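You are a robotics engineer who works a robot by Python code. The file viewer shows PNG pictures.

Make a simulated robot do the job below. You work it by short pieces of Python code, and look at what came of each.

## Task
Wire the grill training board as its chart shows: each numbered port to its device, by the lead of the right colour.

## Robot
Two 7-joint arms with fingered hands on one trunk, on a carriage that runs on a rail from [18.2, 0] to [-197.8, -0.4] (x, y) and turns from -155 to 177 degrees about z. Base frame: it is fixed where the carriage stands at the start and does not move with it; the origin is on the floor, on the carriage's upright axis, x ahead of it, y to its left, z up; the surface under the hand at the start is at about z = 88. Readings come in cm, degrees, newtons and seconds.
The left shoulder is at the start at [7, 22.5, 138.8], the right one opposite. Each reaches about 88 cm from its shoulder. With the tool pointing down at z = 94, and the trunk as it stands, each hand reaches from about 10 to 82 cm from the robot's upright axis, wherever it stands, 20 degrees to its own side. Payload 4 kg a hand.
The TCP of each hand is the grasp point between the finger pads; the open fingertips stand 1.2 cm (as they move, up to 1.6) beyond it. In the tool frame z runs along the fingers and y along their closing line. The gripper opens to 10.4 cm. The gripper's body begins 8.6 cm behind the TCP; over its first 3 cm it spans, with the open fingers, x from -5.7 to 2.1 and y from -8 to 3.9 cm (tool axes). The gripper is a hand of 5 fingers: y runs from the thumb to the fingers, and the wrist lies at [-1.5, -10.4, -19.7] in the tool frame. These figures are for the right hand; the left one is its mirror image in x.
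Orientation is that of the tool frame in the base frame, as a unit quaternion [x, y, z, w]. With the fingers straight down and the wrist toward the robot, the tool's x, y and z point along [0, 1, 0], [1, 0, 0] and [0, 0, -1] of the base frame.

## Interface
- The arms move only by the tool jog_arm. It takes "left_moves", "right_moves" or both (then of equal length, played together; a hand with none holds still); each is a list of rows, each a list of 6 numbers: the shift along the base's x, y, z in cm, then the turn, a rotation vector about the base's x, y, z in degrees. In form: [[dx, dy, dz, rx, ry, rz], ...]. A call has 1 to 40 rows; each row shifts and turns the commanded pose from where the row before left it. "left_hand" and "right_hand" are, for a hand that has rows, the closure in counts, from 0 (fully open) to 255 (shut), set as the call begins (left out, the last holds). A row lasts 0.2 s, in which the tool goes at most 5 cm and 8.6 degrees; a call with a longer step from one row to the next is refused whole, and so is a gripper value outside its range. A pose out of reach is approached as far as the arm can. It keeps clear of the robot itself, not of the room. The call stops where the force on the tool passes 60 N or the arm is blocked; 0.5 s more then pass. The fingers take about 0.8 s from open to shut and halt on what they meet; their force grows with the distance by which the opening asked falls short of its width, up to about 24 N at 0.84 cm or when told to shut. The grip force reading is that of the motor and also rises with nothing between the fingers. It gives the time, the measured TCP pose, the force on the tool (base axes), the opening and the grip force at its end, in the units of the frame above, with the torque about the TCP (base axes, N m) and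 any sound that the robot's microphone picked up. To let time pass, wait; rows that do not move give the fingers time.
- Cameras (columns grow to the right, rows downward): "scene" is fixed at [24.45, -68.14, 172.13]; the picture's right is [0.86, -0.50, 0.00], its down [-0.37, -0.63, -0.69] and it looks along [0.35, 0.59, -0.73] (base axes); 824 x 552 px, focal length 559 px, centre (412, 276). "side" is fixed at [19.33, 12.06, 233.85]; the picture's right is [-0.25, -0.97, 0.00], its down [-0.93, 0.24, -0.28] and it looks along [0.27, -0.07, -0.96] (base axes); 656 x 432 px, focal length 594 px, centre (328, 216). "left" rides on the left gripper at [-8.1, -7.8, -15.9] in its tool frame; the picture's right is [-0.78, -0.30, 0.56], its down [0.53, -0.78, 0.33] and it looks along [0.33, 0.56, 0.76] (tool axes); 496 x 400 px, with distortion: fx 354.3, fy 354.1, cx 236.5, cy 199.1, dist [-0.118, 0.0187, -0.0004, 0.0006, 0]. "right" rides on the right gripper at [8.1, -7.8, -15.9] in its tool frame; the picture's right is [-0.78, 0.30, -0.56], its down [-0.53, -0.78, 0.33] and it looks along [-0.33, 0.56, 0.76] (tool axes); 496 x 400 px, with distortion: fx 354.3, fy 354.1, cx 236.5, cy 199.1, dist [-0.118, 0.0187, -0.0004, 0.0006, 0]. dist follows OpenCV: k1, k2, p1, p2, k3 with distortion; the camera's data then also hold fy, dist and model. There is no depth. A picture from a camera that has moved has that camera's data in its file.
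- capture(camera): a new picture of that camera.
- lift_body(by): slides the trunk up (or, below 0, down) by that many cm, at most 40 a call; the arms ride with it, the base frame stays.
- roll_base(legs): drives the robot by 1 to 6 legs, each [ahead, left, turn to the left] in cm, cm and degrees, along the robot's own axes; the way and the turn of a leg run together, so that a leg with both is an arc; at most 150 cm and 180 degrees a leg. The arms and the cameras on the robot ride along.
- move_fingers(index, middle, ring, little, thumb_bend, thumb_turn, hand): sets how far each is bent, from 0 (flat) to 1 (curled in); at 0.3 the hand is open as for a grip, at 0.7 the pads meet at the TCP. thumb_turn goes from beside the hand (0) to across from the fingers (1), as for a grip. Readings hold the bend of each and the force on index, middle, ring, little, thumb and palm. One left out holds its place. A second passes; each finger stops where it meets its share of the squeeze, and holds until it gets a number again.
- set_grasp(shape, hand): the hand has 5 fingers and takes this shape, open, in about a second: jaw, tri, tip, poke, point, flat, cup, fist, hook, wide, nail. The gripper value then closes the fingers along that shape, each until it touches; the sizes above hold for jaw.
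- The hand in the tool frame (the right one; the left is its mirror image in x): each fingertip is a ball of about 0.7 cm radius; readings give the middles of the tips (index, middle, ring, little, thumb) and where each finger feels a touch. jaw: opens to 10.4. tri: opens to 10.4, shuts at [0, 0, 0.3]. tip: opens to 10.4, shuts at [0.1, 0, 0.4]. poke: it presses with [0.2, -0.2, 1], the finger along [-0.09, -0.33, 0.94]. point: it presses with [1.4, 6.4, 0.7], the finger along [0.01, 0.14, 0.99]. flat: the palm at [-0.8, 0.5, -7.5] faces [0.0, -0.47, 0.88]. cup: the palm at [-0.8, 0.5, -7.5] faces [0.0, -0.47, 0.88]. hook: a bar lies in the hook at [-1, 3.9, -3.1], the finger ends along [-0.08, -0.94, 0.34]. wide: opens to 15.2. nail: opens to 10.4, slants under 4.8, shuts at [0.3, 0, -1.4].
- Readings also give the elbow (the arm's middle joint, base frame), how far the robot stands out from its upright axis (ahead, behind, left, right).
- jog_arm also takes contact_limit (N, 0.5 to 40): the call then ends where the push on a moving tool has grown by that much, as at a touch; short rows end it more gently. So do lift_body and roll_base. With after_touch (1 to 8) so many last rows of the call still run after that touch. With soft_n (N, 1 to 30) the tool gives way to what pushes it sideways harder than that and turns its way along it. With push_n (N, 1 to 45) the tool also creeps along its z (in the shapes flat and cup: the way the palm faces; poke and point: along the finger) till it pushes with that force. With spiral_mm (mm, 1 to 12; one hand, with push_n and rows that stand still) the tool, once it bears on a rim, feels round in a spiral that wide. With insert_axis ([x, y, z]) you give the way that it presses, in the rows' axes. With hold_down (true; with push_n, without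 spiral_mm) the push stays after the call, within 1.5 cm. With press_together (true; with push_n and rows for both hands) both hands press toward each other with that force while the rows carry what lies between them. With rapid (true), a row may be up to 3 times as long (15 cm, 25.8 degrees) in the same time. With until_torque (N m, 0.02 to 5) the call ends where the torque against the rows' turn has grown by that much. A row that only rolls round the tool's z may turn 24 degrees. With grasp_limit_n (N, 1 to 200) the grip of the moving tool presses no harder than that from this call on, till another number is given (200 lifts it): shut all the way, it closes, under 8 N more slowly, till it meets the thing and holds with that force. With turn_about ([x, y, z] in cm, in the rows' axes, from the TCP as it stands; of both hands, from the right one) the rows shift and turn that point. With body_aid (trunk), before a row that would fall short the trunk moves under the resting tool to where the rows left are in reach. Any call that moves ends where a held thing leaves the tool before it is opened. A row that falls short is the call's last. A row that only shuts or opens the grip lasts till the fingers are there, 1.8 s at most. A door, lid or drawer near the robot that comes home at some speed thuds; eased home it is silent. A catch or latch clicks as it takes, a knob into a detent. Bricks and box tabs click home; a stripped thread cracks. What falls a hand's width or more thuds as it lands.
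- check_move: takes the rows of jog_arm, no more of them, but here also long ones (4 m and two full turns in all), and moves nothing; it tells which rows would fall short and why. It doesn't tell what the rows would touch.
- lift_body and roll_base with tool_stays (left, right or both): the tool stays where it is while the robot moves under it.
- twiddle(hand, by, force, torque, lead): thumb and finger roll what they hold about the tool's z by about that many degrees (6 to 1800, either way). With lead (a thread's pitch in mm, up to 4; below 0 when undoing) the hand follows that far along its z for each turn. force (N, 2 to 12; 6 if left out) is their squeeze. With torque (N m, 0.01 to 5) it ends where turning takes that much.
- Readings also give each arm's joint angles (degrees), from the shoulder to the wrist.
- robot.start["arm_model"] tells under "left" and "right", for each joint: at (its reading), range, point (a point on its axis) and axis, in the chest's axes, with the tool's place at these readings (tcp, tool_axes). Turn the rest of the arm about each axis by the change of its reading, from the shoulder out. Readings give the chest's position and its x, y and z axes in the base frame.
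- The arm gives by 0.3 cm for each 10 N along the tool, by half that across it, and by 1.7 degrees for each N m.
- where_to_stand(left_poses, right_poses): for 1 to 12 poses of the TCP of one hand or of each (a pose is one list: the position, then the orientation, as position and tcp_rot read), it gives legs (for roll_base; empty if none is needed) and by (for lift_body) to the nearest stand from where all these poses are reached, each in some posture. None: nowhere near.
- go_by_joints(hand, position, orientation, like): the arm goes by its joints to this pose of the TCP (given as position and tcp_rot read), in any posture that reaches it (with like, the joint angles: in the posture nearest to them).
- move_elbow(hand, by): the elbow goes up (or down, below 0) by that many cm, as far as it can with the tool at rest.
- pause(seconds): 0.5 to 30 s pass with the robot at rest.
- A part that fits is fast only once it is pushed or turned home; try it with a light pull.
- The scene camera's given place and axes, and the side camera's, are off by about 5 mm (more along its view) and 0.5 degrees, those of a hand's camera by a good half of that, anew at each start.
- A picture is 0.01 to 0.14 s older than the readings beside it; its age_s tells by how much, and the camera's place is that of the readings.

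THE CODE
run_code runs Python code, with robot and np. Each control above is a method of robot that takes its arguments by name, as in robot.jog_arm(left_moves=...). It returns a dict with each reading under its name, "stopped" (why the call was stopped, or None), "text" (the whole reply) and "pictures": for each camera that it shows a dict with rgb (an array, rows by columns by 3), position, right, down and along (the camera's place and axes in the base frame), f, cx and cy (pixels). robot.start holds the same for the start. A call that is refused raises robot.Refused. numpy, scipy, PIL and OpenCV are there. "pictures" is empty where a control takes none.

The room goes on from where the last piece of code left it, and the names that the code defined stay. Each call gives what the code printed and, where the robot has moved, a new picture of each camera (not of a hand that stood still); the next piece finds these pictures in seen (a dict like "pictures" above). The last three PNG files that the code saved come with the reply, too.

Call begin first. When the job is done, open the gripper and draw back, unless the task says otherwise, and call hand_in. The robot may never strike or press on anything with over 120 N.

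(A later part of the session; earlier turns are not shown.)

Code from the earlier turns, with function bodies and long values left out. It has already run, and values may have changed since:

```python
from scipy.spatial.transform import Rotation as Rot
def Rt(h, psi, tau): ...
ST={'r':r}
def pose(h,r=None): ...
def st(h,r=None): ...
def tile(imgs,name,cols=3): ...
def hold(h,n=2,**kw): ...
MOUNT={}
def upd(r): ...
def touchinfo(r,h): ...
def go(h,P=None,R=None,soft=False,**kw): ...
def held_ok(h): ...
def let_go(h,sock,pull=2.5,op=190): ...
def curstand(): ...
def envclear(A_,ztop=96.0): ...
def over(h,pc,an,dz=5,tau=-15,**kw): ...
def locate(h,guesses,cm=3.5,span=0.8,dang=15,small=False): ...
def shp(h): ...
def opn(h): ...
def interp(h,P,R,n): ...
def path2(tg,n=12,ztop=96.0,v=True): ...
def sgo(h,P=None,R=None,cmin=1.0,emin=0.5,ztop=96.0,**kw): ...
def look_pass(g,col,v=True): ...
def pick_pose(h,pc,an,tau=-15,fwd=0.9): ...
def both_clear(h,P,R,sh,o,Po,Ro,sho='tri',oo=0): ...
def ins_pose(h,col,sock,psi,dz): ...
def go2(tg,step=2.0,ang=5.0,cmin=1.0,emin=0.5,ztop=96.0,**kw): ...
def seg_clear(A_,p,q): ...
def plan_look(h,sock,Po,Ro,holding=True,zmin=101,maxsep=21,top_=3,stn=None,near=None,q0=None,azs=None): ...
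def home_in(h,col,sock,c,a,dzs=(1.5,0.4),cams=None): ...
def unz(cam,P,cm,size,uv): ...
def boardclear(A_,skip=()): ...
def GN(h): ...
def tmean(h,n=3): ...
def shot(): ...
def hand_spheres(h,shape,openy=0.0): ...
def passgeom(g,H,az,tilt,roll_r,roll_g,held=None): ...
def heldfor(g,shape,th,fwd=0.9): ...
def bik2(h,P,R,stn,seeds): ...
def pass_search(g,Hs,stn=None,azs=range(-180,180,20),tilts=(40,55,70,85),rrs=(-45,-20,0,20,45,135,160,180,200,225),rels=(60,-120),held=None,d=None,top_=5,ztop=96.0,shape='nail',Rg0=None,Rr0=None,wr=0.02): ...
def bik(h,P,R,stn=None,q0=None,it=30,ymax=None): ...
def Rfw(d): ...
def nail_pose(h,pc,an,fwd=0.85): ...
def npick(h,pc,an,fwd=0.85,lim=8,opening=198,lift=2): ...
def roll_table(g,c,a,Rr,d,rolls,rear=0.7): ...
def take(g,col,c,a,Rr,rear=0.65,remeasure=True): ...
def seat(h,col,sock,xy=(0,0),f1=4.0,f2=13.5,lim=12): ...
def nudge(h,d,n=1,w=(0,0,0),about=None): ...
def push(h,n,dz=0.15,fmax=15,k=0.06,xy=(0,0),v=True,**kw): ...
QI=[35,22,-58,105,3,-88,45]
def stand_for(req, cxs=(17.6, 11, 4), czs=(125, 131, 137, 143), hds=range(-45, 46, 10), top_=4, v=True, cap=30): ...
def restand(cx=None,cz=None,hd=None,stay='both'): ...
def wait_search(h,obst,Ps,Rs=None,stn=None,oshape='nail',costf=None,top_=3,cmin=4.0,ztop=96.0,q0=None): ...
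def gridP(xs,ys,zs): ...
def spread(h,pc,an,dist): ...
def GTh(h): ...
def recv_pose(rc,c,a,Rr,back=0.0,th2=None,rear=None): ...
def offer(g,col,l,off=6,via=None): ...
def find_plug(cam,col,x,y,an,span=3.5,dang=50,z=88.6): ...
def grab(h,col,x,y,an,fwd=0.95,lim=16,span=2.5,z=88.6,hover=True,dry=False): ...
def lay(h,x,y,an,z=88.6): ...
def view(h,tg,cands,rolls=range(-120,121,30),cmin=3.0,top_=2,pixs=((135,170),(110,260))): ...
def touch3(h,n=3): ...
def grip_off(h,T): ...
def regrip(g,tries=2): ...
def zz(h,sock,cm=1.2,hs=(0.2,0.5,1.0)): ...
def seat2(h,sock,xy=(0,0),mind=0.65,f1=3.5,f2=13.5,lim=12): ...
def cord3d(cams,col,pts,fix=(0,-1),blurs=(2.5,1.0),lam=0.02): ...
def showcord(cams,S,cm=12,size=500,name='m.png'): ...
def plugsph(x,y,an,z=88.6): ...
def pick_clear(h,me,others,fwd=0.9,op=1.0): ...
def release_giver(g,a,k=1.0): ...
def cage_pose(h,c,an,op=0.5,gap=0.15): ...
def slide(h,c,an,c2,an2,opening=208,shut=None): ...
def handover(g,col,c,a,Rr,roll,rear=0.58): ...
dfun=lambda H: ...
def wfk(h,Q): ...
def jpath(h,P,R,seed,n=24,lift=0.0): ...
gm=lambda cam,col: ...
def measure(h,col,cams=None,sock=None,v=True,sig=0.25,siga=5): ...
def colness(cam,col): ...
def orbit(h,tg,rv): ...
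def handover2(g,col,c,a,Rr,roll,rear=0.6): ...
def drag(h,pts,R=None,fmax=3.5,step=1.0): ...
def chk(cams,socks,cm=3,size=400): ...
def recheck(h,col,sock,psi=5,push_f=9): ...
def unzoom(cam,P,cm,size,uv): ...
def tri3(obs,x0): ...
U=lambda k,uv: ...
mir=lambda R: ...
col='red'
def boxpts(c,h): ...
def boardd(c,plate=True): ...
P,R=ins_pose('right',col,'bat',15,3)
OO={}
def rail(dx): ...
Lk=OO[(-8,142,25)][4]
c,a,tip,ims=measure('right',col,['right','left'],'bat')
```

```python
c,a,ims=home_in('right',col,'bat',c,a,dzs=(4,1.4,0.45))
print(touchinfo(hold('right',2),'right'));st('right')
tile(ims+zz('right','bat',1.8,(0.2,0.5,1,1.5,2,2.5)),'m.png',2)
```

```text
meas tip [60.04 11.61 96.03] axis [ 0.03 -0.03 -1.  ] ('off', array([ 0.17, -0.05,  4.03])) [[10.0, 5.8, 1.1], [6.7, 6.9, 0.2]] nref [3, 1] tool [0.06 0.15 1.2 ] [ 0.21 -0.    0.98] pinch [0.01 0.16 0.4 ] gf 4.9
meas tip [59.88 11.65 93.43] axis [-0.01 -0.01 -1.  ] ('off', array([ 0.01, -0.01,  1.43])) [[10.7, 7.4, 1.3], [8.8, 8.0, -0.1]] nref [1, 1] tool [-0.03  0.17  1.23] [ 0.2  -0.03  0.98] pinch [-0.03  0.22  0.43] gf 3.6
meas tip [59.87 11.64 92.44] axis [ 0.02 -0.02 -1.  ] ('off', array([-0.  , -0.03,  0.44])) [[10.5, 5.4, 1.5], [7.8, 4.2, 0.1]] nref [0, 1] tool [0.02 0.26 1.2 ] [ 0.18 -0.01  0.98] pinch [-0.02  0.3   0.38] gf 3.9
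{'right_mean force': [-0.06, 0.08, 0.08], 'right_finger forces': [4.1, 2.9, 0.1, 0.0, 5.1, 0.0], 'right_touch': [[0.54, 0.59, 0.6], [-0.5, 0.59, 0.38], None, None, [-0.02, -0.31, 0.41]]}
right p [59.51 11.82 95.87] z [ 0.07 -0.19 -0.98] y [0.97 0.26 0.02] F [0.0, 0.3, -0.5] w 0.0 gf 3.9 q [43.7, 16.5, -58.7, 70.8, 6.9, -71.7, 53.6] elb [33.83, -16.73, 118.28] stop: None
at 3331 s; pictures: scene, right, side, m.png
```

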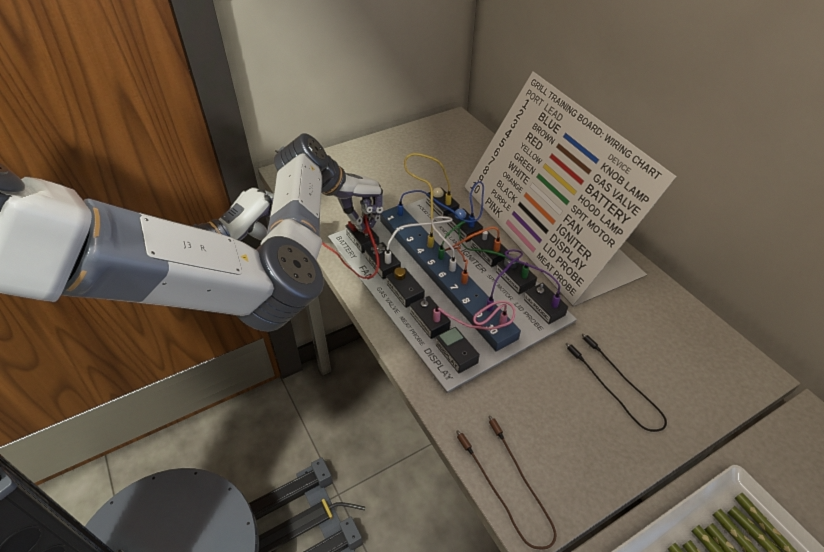

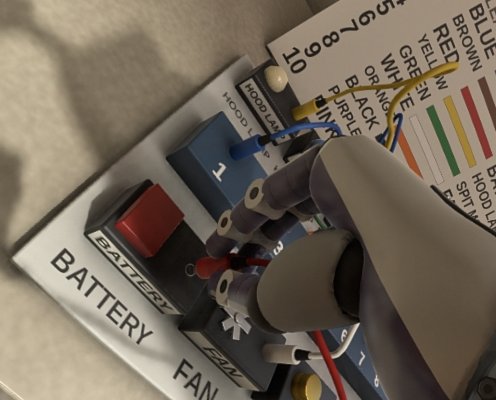

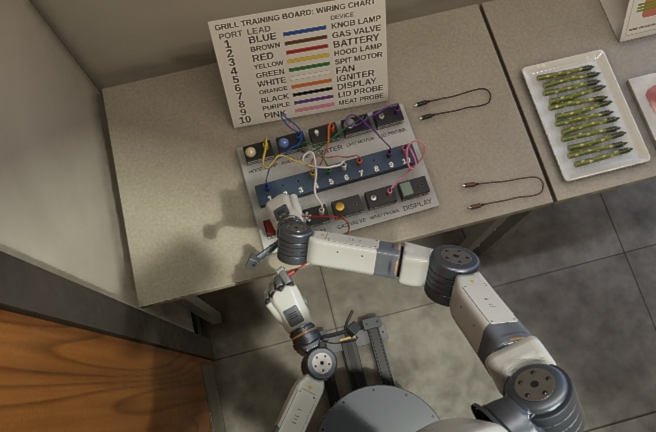

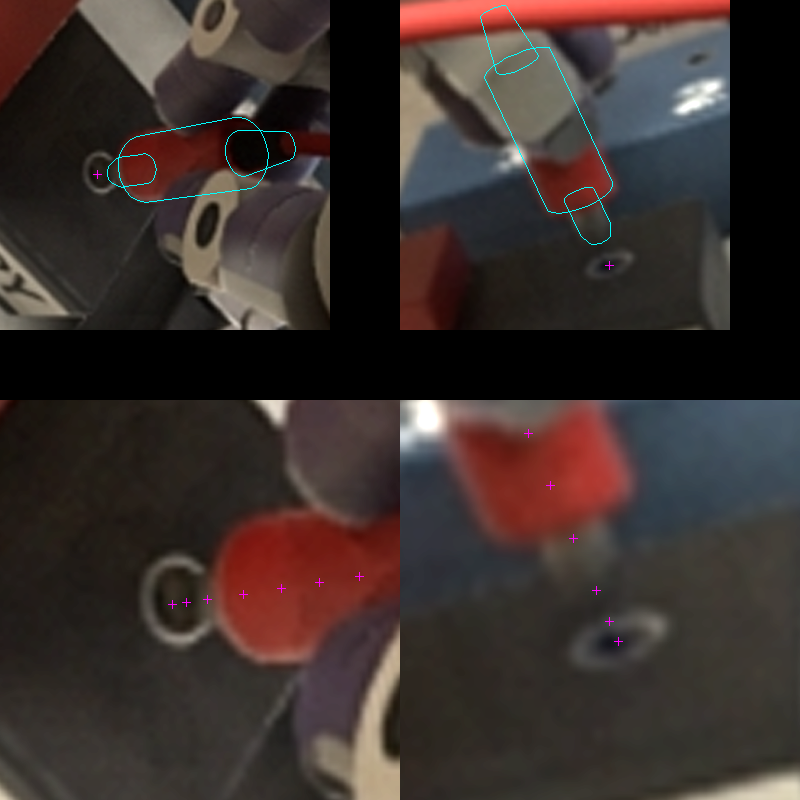

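```python
s=seat2('right','bat',mind=0.7,f2=14.5)
tile(zz('right','bat',2.5,(0.5,1,2,3)),'m.png',2)
```

```text
entered 0.76 {'right_mean force': [-0.16, 0.08, 4.25], 'right_finger forces': [4.7, 4.1, 0.0, 0.0, 7.7, 0.0], 'right_touch': [[0.53, 0.63, 0.47], [-0.51, 0.61, 0.3], None, None, [-0.02, -0.23, 0.47]]}
0 [59.52 11.92 94.98] F [ 0.23 -0.2   4.55] ff [9.3, 8.4, 12.8] ty [0.59, 0.59, -0.31]
1 [59.55 11.95 94.95] F [-0.17 -0.06  6.05] ff [9.2, 8.3, 13.1] ty [0.64, 0.6, -0.32]
2 [59.59 12.06 94.82] F [0.11 0.16 7.78] ff [9.5, 8.4, 13.5] ty [0.58, 0.61, -0.38]
3 [59.54 12.03 94.79] F [-0.57 -0.4   9.53] ff [9.0, 8.9, 13.9] ty [0.6, 0.59, -0.34]
4 [59.55 12.02 94.77] F [-0.81 -0.44 10.19] ff [9.1, 9.0, 14.2] ty [0.6, 0.51, -0.3]
5 [59.6  12.03 94.73] F [-1.4  -0.71 12.28] ff [9.3, 9.0, 14.7] ty [0.58, 0.57, -0.3]
  >> heard: snap
6 [59.65 11.96 94.43] F [ 0.13 -0.85 10.21] ff [9.9, 8.8, 13.3] ty [0.61, 0.67, -0.32]
snap travel 1.44
at 3346 s; pictures: scene, right, side, m.png
```

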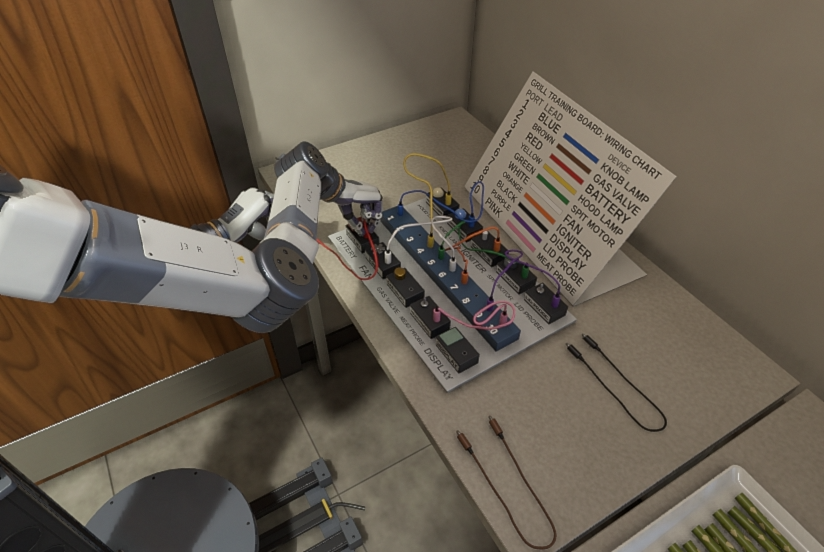

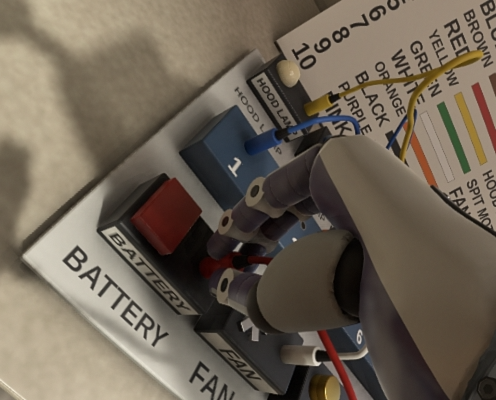

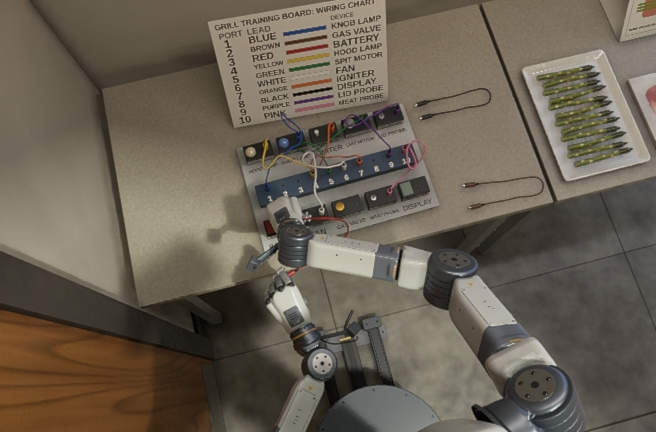

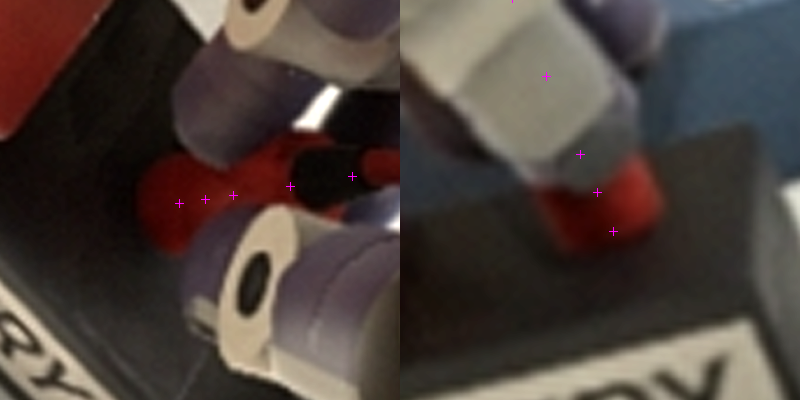

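```python
print(let_go('right','bat'))
p=pose('right')[0]
go('right',p+[0,1.0,4],None,step=1,v=False,contact_limit=3)
go('right',[59,10,111],None,step=1.5,v=False,contact_limit=3);held_ok('left')
c,a,tip,ims=measure('left',col,['left'],sig=0.12,siga=3);tile(ims,'m.png')
Hs=gridP((50,54),(2,6,10),(106,))
for stn in[(-6,141.5,22),(-4,141.5,10),(0,141.5,10)]:
    print(stn);out=pass_search('left',Hs,stn=stn,azs=range(-110,-29,20),tilts=(40,55),rrs=(15,30,45),rels=(-127,),d=(-0.2,-0.9,-0.4),Rg0=pose('left')[1],Rr0=pose('right')[1],top_=4,ztop=97)
```

```text
pull [0.37, 0.14, -3.46] rose 0.08 gf 11.6
open 2.8 [0.0, 0.0, 0.0, 0.0, 0.0, 0.0]
[59.49 11.81 98.52] None
True
left gf 15.8 touch [[-0.28, 0.17, -1.21], None, None, None, [-0.25, -0.9, -1.33]]
meas tip [ 45.19  16.37 100.65] axis [-0.2   0.98 -0.06]  [[15.7, 7.7, 1.9]] nref [0] tool [-1.2  -0.31 -1.2 ] [ 0.99  0.09 -0.05] pinch [-0.28 -0.37 -1.19] gf 16.6
(-6, 141.5, 22)
5.3 (array([ 50.,   6., 106.]), -70, 55, 45, 172) marg 26 env 7.7 ley 35 cord -32 far 2.7 rot 84 48 [ 56.   4. -67.  60.  82. -55.  13.] [-10.  14. -13. 118. -10. -31.  41.]
5.3 (array([ 50.,  10., 106.]), -70, 55, 45, 172) marg 29 env 7.7 ley 37 cord -32 far 2.7 rot 84 48 [ 55.   8. -65.  60.  84. -57.   9.] [ -6.  10. -17. 115. -17. -33.  44.]
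6.4 (array([ 50.,  10., 106.]), -70, 40, 45, 172) marg 27 env 6.4 ley 34 cord -36 far 2.7 rot 92 33 [ 52.   4. -57.  49.  97. -62.  -4.] [  3.  15. -25. 117. -15. -55.  40.]
7.0 (array([ 50.,   6., 106.]), -90, 55, 30, 157) marg 27 env 7.5 ley 35 cord -38 far 2.7 rot 87 47 [ 58.   4. -70.  60.  78. -59.  33.] [ -3.  23. -11. 116.  25. -39.  27.]
(-4, 141.5, 10)
2.7 (array([ 50.,   2., 106.]), -70, 40, 30, 157) marg 26 env 5.8 ley 33 cord -22 far 2.7 rot 104 31 [ 52.  11. -59.  57.  96. -67.   7.] [  6.  12. -28. 118. -10. -65.  42.]
2.7 (array([ 50.,   6., 106.]), -70, 40, 30, 157) marg 30 env 5.8 ley 35 cord -22 far 2.7 rot 104 31 [ 51.  15. -58.  57.  98. -70.   4.] [  9.   8. -33. 114. -15. -66.  45.]
2.7 (array([ 50.,  10., 106.]), -70, 40, 30, 157) marg 34 env 5.8 ley 37 cord -22 far 2.7 rot 104 31 [ 51.  18. -56.  57. 100. -73.   1.] [ 25.  17. -54. 110. -13. -73.  68.]
2.7 (array([ 54.,   2., 106.]), -70, 40, 30, 157) marg 26 env 5.3 ley 29 cord -22 far 2.7 rot 104 31 [ 57.   3. -58.  38.  99. -70.  -2.] [ 11.  11. -26. 112.  -7. -63.  41.]
(0, 141.5, 10)
2.7 (array([ 54.,   2., 106.]), -70, 40, 30, 157) marg 26 env 5.3 ley 33 cord -22 far 2.7 rot 104 31 [ 52.  11. -59.  57.  96. -67.   7.] [  6.  12. -28. 118. -10. -65.  42.]
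2.7 (array([ 54.,   6., 106.]), -70, 40, 30, 157) marg 30 env 5.3 ley 35 cord -22 far 2.7 rot 104 31 [ 51.  15. -58.  57.  98. -70.   4.] [  9.   8. -33. 114. -15. -66.  45.]
2.7 (array([ 54.,  10., 106.]), -70, 40, 30, 157) marg 34 env 5.3 ley 37 cord -22 far 2.7 rot 104 31 [ 51.  18. -56.  57. 100. -73.   1.] [ 25.  17. -54. 110. -13. -73.  68.]
2.8 (array([ 50.,   6., 106.]), -50, 40, 45, 172) marg 27 env 5.9 ley 37 cord -19 far 2.7 rot 105 35 [ 47.  18. -56.  66. 100. -70.  -6.] [  1.   5. -41. 117. -42. -68.  55.]
at 3362 s; pictures: scene, right, side, m.png
```

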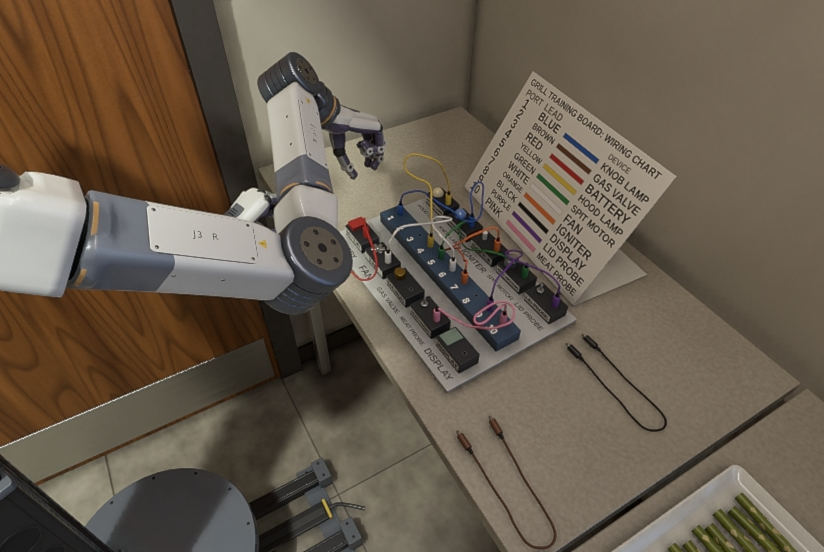

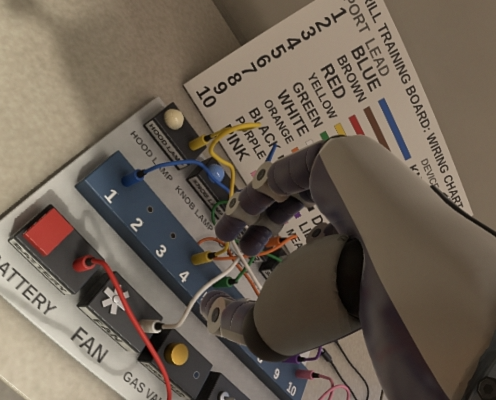

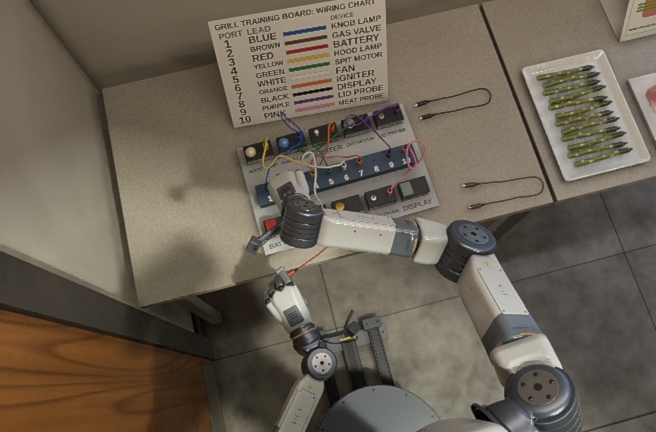

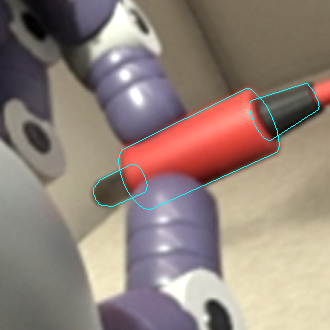

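```python
l2=(np.array([54,6,106.]),-66,45,31,158)
a,Pg,Rg,Pr,Rr=passgeom('left',*l2)
sgo('right',Pr-11*Rr[:,2]+[5,-4,0],Rr,v=False)
restand(cx=0,cz=141.5,hd=10)
go2({'left':(Pg,Rg),'right':(Pr-11*Rr[:,2],Rr)},step=1.5,ang=4)
c,a,Rr=offer('left',col,l2)
```

```text
path: hands 12.4 (end 19.4) | right marg 17 ely -20 env [21.7 13.7 33.4 31.5]
stand [  0.1 141.7  10.1] elbows [3.84, 36.4, 110.14] [28.28, -37.48, 118.06]
path: hands 8.2 (end 8.2) | left marg 31 ely 39 env [13.2  6.8 30.9  6.7] | right marg 11 ely -33 env [26.4 18.9 40.2 45.4]
left p [ 53.85   6.06 104.2 ] z [-0.62 -0.48 -0.63] y [ 0.76 -0.56 -0.33] F [-0.4, 0.7, -0.1] w 0.3 gf 16.4 q [48.7, 10.5, -48.1, 57.5, 84.0, -76.9, 3.7] elb [27.65, 32.68, 120.49] stop: None
right p [ 49.6    1.83 116.33] z [ 0.35  0.31 -0.88] y [ 0.93 -0.02  0.36] F [-0.3, -0.3, 0.2] w 2.8 gf 0.2 q [25.6, 29.3, -50.1, 133.6, -7.8, -85.9, 72.2] elb [27.42, -33.28, 114.86] stop: None
path: hands 8.4 (end 8.4) | left marg 34 ely 34 env [14.7  8.7 30.8 12. ]
left p [ 53.53   6.01 104.26] z [-0.62 -0.48 -0.62] y [ 0.76 -0.56 -0.32] F [1.3, 0.3, 0.2] w 0.3 gf 16.2 q [48.4, 10.6, -47.9, 57.8, 84.3, -77.0, 3.8] elb [27.94, 32.46, 120.56] stop: None
left gf 16.3 touch [[-0.26, 0.17, -1.21], None, None, None, [-0.3, -0.86, -1.24]]
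path: hands 4.3 (end 4.3) | right marg 10 ely -32 env [22.  15.7 40.7 43.8]
right p [ 51.64   3.64 111.83] z [ 0.35  0.31 -0.88] y [ 0.93 -0.02  0.36] F [-0.1, 0.2, -0.6] w 2.96 gf 0.1 q [24.1, 27.7, -52.6, 124.9, -11.7, -78.0, 74.7] elb [26.96, -32.7, 113.77] stop: None
meas tip [ 54.41   7.45 104.39] axis [ 0.36  0.74 -0.57]  [[17.0, 6.2, 3.7], [13.2, 1.4, 2.7]] nref [4, 0] tool [-1.16 -0.26 -0.82] [ 0.97  0.04 -0.22] pinch [-0.21 -0.37 -1.2 ] gf 15.8
c [ 53.6    5.78 105.67] cord [-0.3  -0.94 -0.15] 1.53 angle to rear 44
-20 clr -0.01 cord -30 118 marg 32 | -10 clr 0.10 cord -23 117 marg 30 | 0 clr 0.22 cord -15 115 marg 29 | 10 clr 0.26 cord -8 115 marg 29 | 20 clr 0.11 cord -0 114 marg 29 |
at 3387 s; pictures: scene, right, left, side, m.png
```

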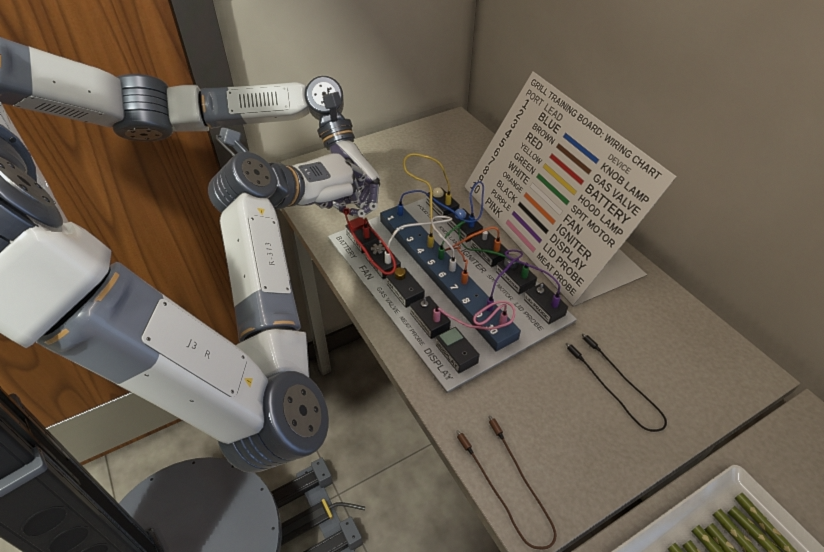

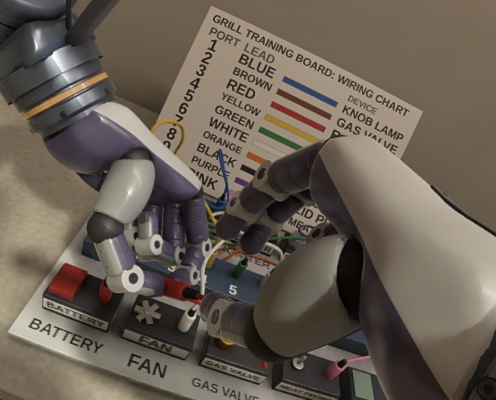

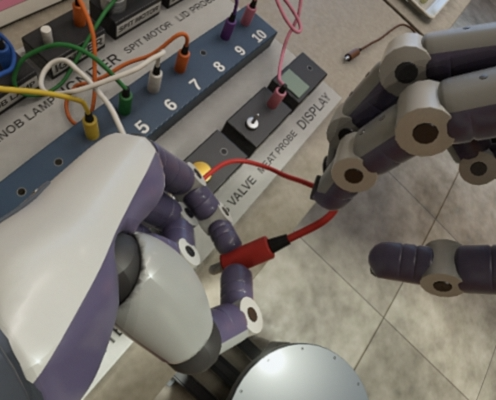

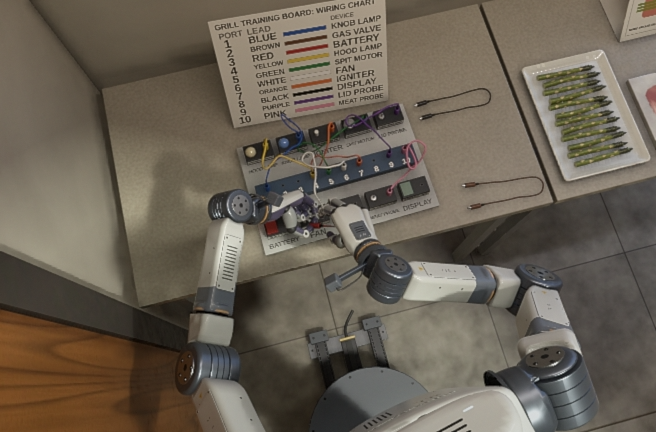

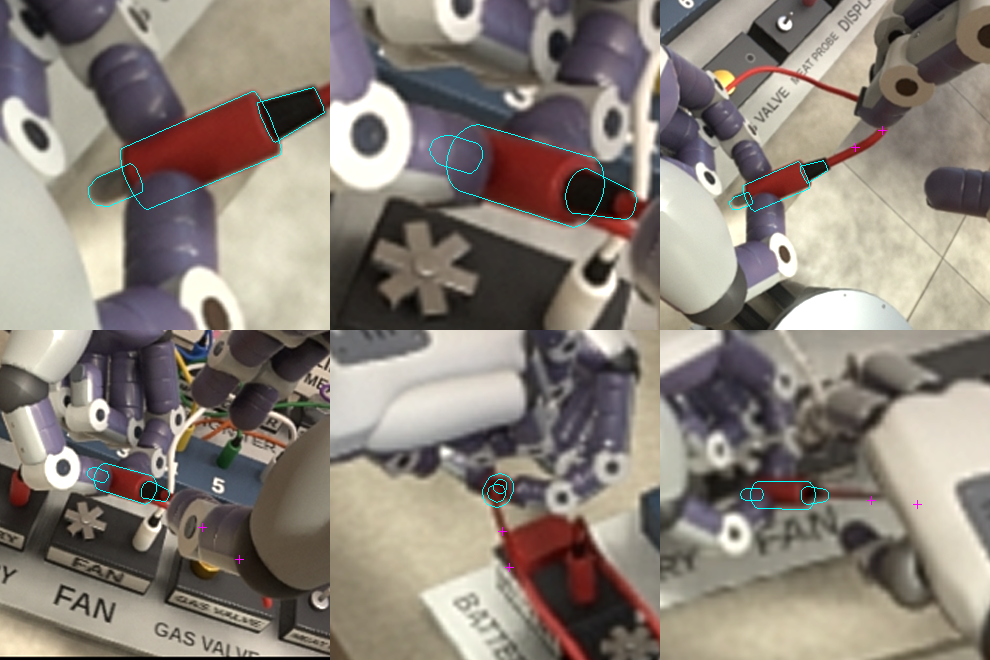

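```python
ok,c,a=handover('left',col,c,a,Rr,8,rear=0.52)
```

```text
path: hands 4.3 (end 4.8) | right marg 19 ely -33 env [20.4 17.8 40.  43.8]
meas tip [ 54.39   7.43 104.32] axis [ 0.36  0.74 -0.58]  [[17.9, 5.5, 3.7], [11.9, 3.1, 2.6]] nref [5, 0] tool [-1.13 -0.25 -0.77] [ 0.98  0.04 -0.21] pinch [-0.22 -0.32 -1.2 ] gf 16.4
moved [-0.01 -0.01 -0.05]
clr 0.19
closed [2.4, 1.8, 0.0, 0.0, 3.4, 0.1] [[0.73, 0.71, 0.45], [-0.33, 0.29, 0.04], None, None, [0.17, -0.41, 0.2]] giver [18.6, 0.0, 0.1, 0.1, 17.3, 0.1] [[-0.17, 0.23, -1.13], None, None, None, [-0.16, -0.86, -1.3]]
False False
at 3397 s; pictures: scene, right, side, m.png
```

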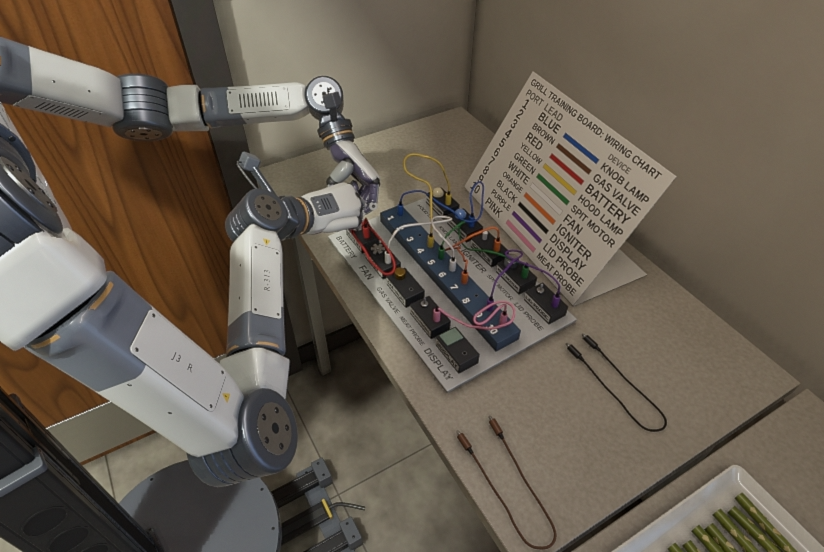

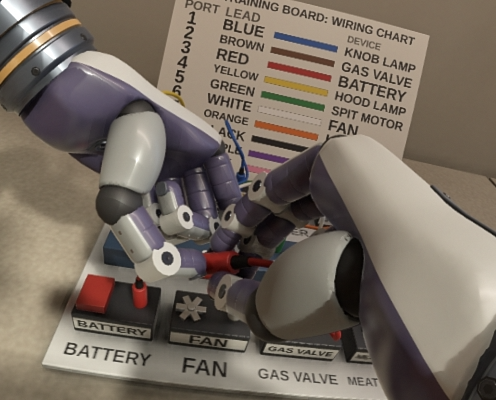

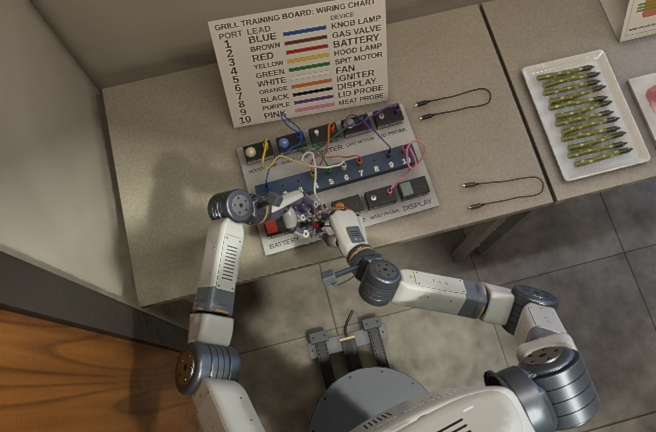

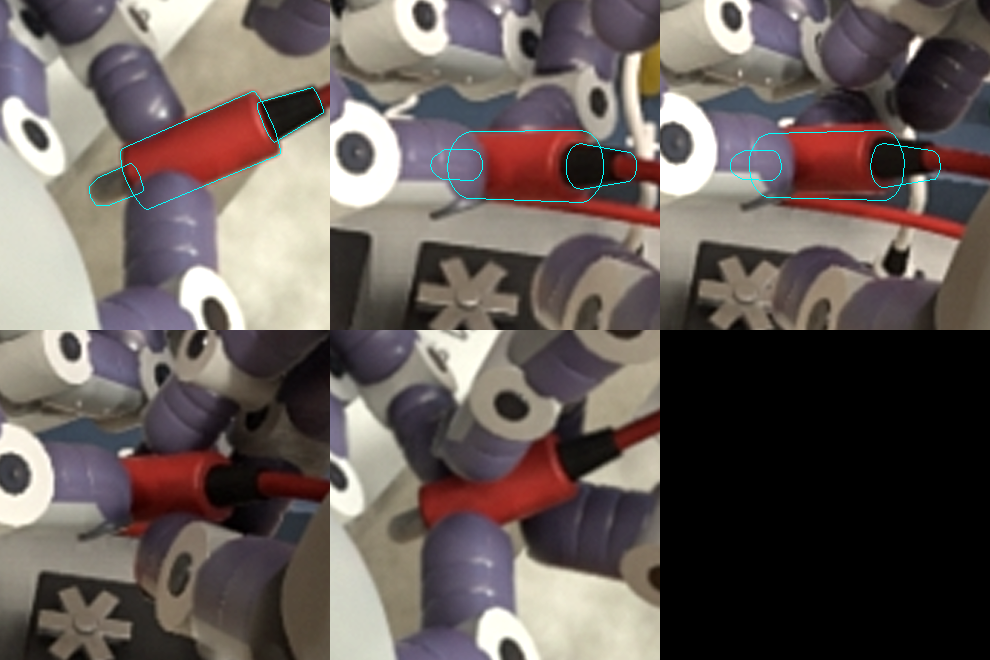

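```python
ok2=regrip('left',3);print(ok2,ST['r']['right_finger forces'])
if ok2:
    release_giver('left',a);c,a,tip,ims=measure('right',col,['right','left']);tile(ims,'m.png')
```

```text
touch [[0.67, 0.68, 0.52], [-0.3, 0.3, 0.02], [0.18, -0.42, 0.21]] centre [0.27 0.13] mid-index -0.38
touch [[0.61, 0.42, 0.51], [-0.37, 0.43, 0.23], [0.02, -0.58, 0.3]] centre [-0.03 -0.  ] mid-index 0.01
True [2.7, 1.9, 0.0, 0.1, 4.1, 0.1]
[('bat_p', 6.19), ('bat_p', 6.94), ('bat_p', 9.31)] [13.9, 14.6, 16.2]
released 4.0 [3.1, 2.0, 0.1, 0.1, 4.0, 0.1] [[0.61, 0.34, 0.58], [-0.36, 0.42, 0.31], None, None, [0.03, -0.55, 0.26]]
held 4.8 [3.2, 2.0, 0.0, 0.1, 4.1, 0.0] [[0.65, 0.49, 0.53], [-0.39, 0.48, 0.41], None, None, [-0.02, -0.62, 0.31]]
meas tip [ 54.43   7.38 104.38] axis [ 0.35  0.74 -0.57]  [[12.6, 7.5, 2.0], [14.1, 7.3, 1.4]] nref [1, 2] tool [0.09 0.08 0.81] [ 0.38 -0.01  0.93] pinch [0.03 0.03 0.3 ] gf 5.7
at 3410 s; pictures: scene, left, side, m.png
```

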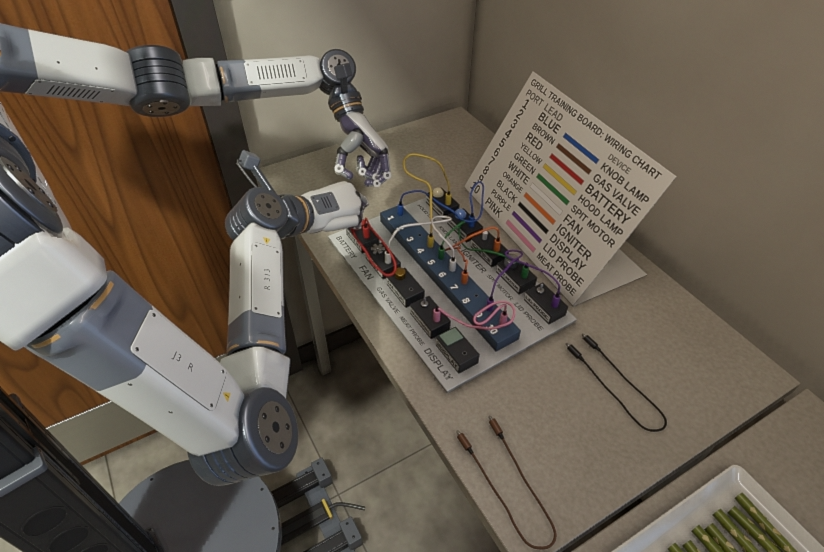

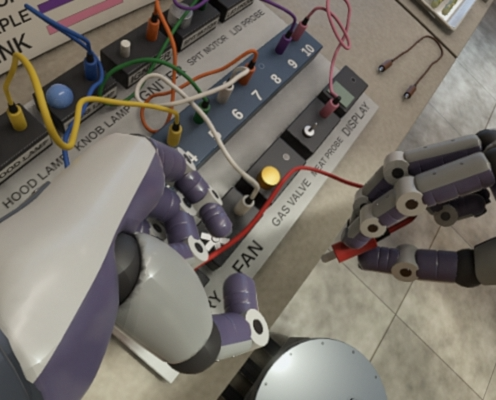

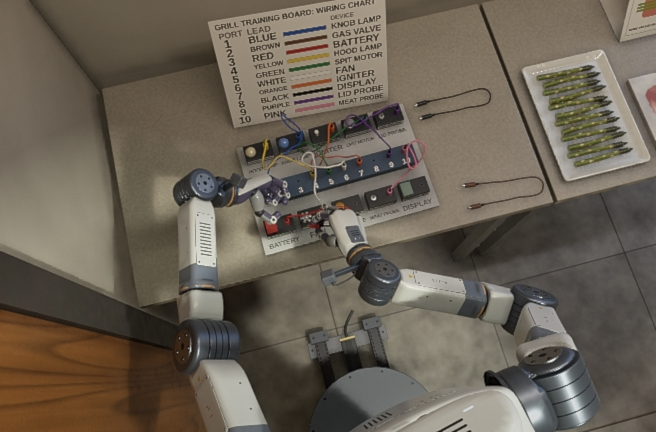

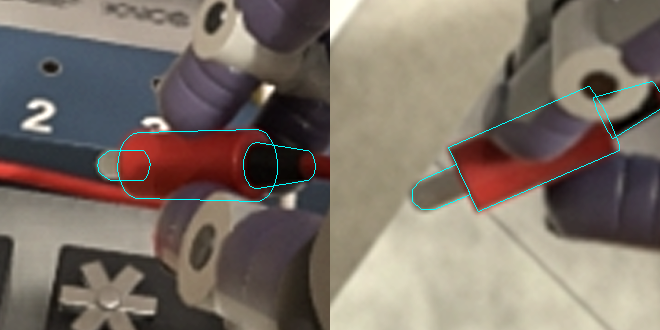

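```python
P,R=ins_pose('right',col,'p3',15,3)
stn=(2,142,20);print(bik('right',P,R,stn,QI)['marg'])
o=plan_look('left','p3',P,R,stn=stn,holding=False,top_=0,azs=range(-205,-119,10),zmin=99,q0=QI)
Rn=pose('left')[1]
for x in o[:14]:
    cp=x[1]+x[2]@MOUNT['left'][0]
    print('%.1f'%x[0],x[1].round(1),x[3],'sin %.2f occ %.1f env %.1f clr %.1f'%x[4:8],'cam',cp.round(),'rot %.0f'%np.degrees(Rot.from_matrix(x[2]@Rn.T).magnitude()),x[8].round(),bik('left',x[1],x[2],stn,x[8])['el'][0].round())
```

```text
[37.62]
5.2 [ 56.9  11.2 100.3] (32, -185, 12, -30) sin 0.81 occ 3.6 env 2.2 clr 3.1 cam [39.  4. 99.] rot 106 [ 20.  12. -66.  77. -97. -40. 111.] [ 11.  33. 111.]
5.4 [ 52.2   8.4 100.2] (36, -195, 12, 0) sin 0.87 occ 3.6 env 5.0 clr 3.3 cam [ 36.  -3. 100.] rot 106 [ 28.   8. -85.  89. -53. -68.  52.] [ 14.  31. 112.]
5.5 [ 52.9   7.3 101.9] (36, -195, 12, -30) sin 0.87 occ 3.6 env 5.7 clr 3.9 cam [ 36.  -3. 100.] rot 110 [ 22.  10. -80.  84. -80. -59.  86.] [ 12.  31. 111.]
5.5 [52.   9.4 99.2] (36, -195, 20, -30) sin 0.82 occ 3.2 env 4.5 clr 4.2 cam [ 37.  -2. 105.] rot 92 [ 22.  10. -74.  92. -51. -63.  72.] [ 11.  31. 111.]
5.7 [ 52.7   9.3 101.1] (36, -195, 20, -60) sin 0.82 occ 3.2 env 5.3 clr 4.5 cam [ 37.  -2. 105.] rot 104 [ 14.   7. -69.  85. -80. -60. 108.] [  8.  29. 109.]
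5.7 [52.6 11.8 99.4] (36, -185, 12, 0) sin 0.81 occ 3.6 env 4.3 clr 5.5 cam [ 35.   3. 100.] rot 102 [ 25.  18. -78.  93. -56. -51.  60.] [ 11.  36. 112.]
5.7 [ 53.   10.9 101.1] (36, -185, 12, -30) sin 0.81 occ 3.6 env 5.0 clr 5.3 cam [ 35.   3. 100.] rot 106 [ 16.  16. -68.  86. -95. -42. 105.] [  8.  34. 110.]
5.8 [51.9  5.6 99.7] (36, -205, 12, -60) sin 0.92 occ 3.6 env 5.1 clr 5.5 cam [ 38.  -8. 100.] rot 115 [ 16.  -3. -78.  68. -88. -76. 110.] [ 11.  23. 110.]
6.0 [ 53.   12.5 100.1] (36, -185, 20, -60) sin 0.74 occ 3.2 env 4.5 clr 5.2 cam [ 36.   4. 105.] rot 99 [  7.  11. -56.  86. -90. -41. 122.] [  5.  30. 109.]
6.1 [ 53.9  14.4 100.3] (36, -175, 12, -30) sin 0.74 occ 3.7 env 3.7 clr 3.7 cam [ 35.  10. 100.] rot 101 [  22.   23.  -72.   83. -103.  -39.  132.] [  9.  39. 113.]
6.1 [52.1  9.4 99.9] (36, -195, 28, -90) sin 0.76 occ 2.6 env 5.2 clr 5.1 cam [ 39.  -2. 110.] rot 106 [  8.   1. -61.  84. -75. -64. 125.] [  7.  24. 108.]
6.1 [ 57.8   5.4 102.6] (32, -175, 12, 90) sin 0.74 occ 3.7 env 3.4 clr 3.4 cam [39.  9. 99.] rot 153 [  49.    5. -102.   84.  -29.  -58.  -18.] [ 23.  33. 118.]
6.2 [ 54.1  13.  101.7] (36, -175, 12, 30) sin 0.74 occ 3.7 env 5.3 clr 3.1 cam [ 35.  10. 100.] rot 113 [ 26.  21. -72.  97. -44. -36.  25.] [ 11.  38. 113.]
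6.5 [53.9 15.4 99. ] (36, -175, 20, -60) sin 0.66 occ 3.2 env 3.3 clr 3.8 cam [ 36.   9. 105.] rot 93 [   8.   14.  -50.   84. -100.  -29.  142.] [  5.  34. 110.]
at 3410 s; pictures: none, as the robot has not moved
```

```python
Lk=o[5]
_=path2({'left':(np.array([57,22,109.]),Rt('left',0,25))})
_=path2({'left':(np.array([57,22,109.]),Rt('left',0,25)),'right':(np.array([56,0,110.]),pose('right')[1])})
print(pose('left')[0],pose('right')[0])
```

```text
path: hands 6.8 (end 14.1) | left marg 30 ely 39 env [16.1  8.1 27.4  6.6]
path: hands 6.8 (end 16.7) | left marg 30 ely 39 env [16.1  8.1 27.4  6.6] | right marg 24 ely -31 env [16.8  9.5 36.6 43.4]
[ 58.52  11.98 105.64] [ 53.25   5.29 106.26]
at 3410 s; pictures: none, as the robot has not moved
```

```python
go2({'left':([57,22,109],Rt('left',0,25)),'right':([56,0,110],None)},step=1.5,ang=4)
restand(cx=2,cz=142,hd=20)
go2({'left':([52,24,106],Lk[2]),'right':([61,1,112],None)},step=1.5,ang=4)
go2({'left':([51,20,103],Lk[2]),'right':(P+[-2,0,10],R)},step=1.5,ang=4)
go2({'left':(Lk[1]+[-0.5,0,0.5],Lk[2]),'right':(P+[-1.5,0.5,7],R)},step=1.5,ang=4)
held_ok('right')
c,a,tip,ims=measure('right',col,['right','left'],'p3');tile(ims,'m.png')
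```

```text
path: hands 6.8 (end 16.7) | left marg 30 ely 39 env [16.1  8.1 27.4  6.6] | right marg 24 ely -31 env [16.8  9.5 36.6 43.4]
left p [ 56.99  21.96 109.04] z [-0.   -0.43 -0.91] y [ 1.  0. -0.] F [0.2, -0.1, -0.1] w 2.34 gf 0.0 q [26.4, 16.7, -15.7, 96.5, 38.7, -75.7, 19.5] elb [17.38, 35.28, 113.22] stop: None
right p [ 56.07  -0.12 109.98] z [ 0.38  0.44 -0.81] y [ 0.92 -0.19  0.33] F [-1.4, -0.4, -0.3] w 0.44 gf 5.9 q [19.6, 33.1, -46.2, 119.8, -11.3, -64.6, 87.7] elb [24.78, -36.23, 114.87] stop: None
stand [  2.  141.7  19.9] elbows [17.36, 34.29, 113.71] [28.41, -37.99, 116.02]
path: hands 11.4 (end 18.4) | left marg 33 ely 37 env [15.9 12.4 34.5  9. ] | right marg 15 ely -36 env [20.7 12.9 33.2 47.8]
left p [ 51.98  23.82 105.86] z [ 0.72  0.3  -0.62] y [ 0.68 -0.45  0.57] F [-0.9, -0.5, -0.2] w 2.34 gf 0.0 q [1.3, 17.3, -33.5, 109.5, -24.5, -24.8, 6.9] elb [0.03, 32.9, 108.98] stop: None
right p [ 61.19   1.03 111.74] z [ 0.39  0.44 -0.81] y [ 0.92 -0.19  0.33] F [0.0, -0.3, -0.2] w 0.35 gf 6.7 q [15.3, 41.0, -36.5, 123.0, -8.2, -66.5, 90.7] elb [31.7, -35.9, 116.58] stop: None
path: hands 9.6 (end 9.6) | left marg 33 ely 33 env [12.9  9.7 39.3 12.7] | right marg 21 ely -20 env [18.7 10.7 25.4 35.9]
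left p [ 50.95  20.11 103.01] z [ 0.72  0.3  -0.62] y [ 0.68 -0.45  0.58] F [-0.4, 0.8, 0.4] w 2.34 gf 0.0 q [-4.1, 10.1, -32.8, 106.5, -32.6, -20.8, 6.3] elb [-1.37, 27.8, 108.2] stop: None
right p [ 67.59   6.69 108.08] z [ 0.11 -0.36 -0.93] y [0.97 0.26 0.01] F [-0.7, 0.1, -0.4] w 0.53 gf 6.2 q [51.2, 20.9, -58.3, 86.6, 10.0, -93.0, 44.0] elb [44.27, -19.89, 122.11] stop: None
path: hands 9.3 (end 10.4) | left marg 18 ely 28 env [ 9.8  6.5 36.8 17.7] | right marg 22 ely -20 env [15.7  7.7 23.5 35.4]
left p [51.98 11.8  99.84] z [ 0.72  0.31 -0.63] y [ 0.69 -0.45  0.57] F [0.4, 0.5, -0.3] w 2.34 gf 0.0 q [-7.4, -4.2, -33.7, 96.0, -52.8, -16.1, 13.0] elb [-0.6, 18.92, 107.94] stop: None
right p [ 68.04   7.07 104.94] z [ 0.11 -0.36 -0.93] y [0.97 0.26 0.01] F [-0.5, 0.6, -0.4] w 0.53 gf 5.9 q [49.6, 19.4, -59.3, 81.8, 8.0, -88.4, 45.2] elb [43.8, -19.12, 121.05] stop: None
right gf 6.5 touch [[0.58, 0.46, 0.51], [-0.48, 0.37, 0.25], None, None, [-0.06, -0.46, 0.22]]
meas tip [ 68.01   6.74 101.8 ] axis [-0.03 -0.09 -1.  ] ('off', array([-1.72,  0.21,  9.8 ])) [[13.6, 4.1, 1.9], [7.6, 6.2, 0.1]] nref [3, 1] tool [ 0.19 -0.    0.89] [ 0.3  -0.07  0.95] pinch [0.01 0.07 0.29] gf 6.0
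at 3434 s; pictures: scene, right, left, side, m.png
```

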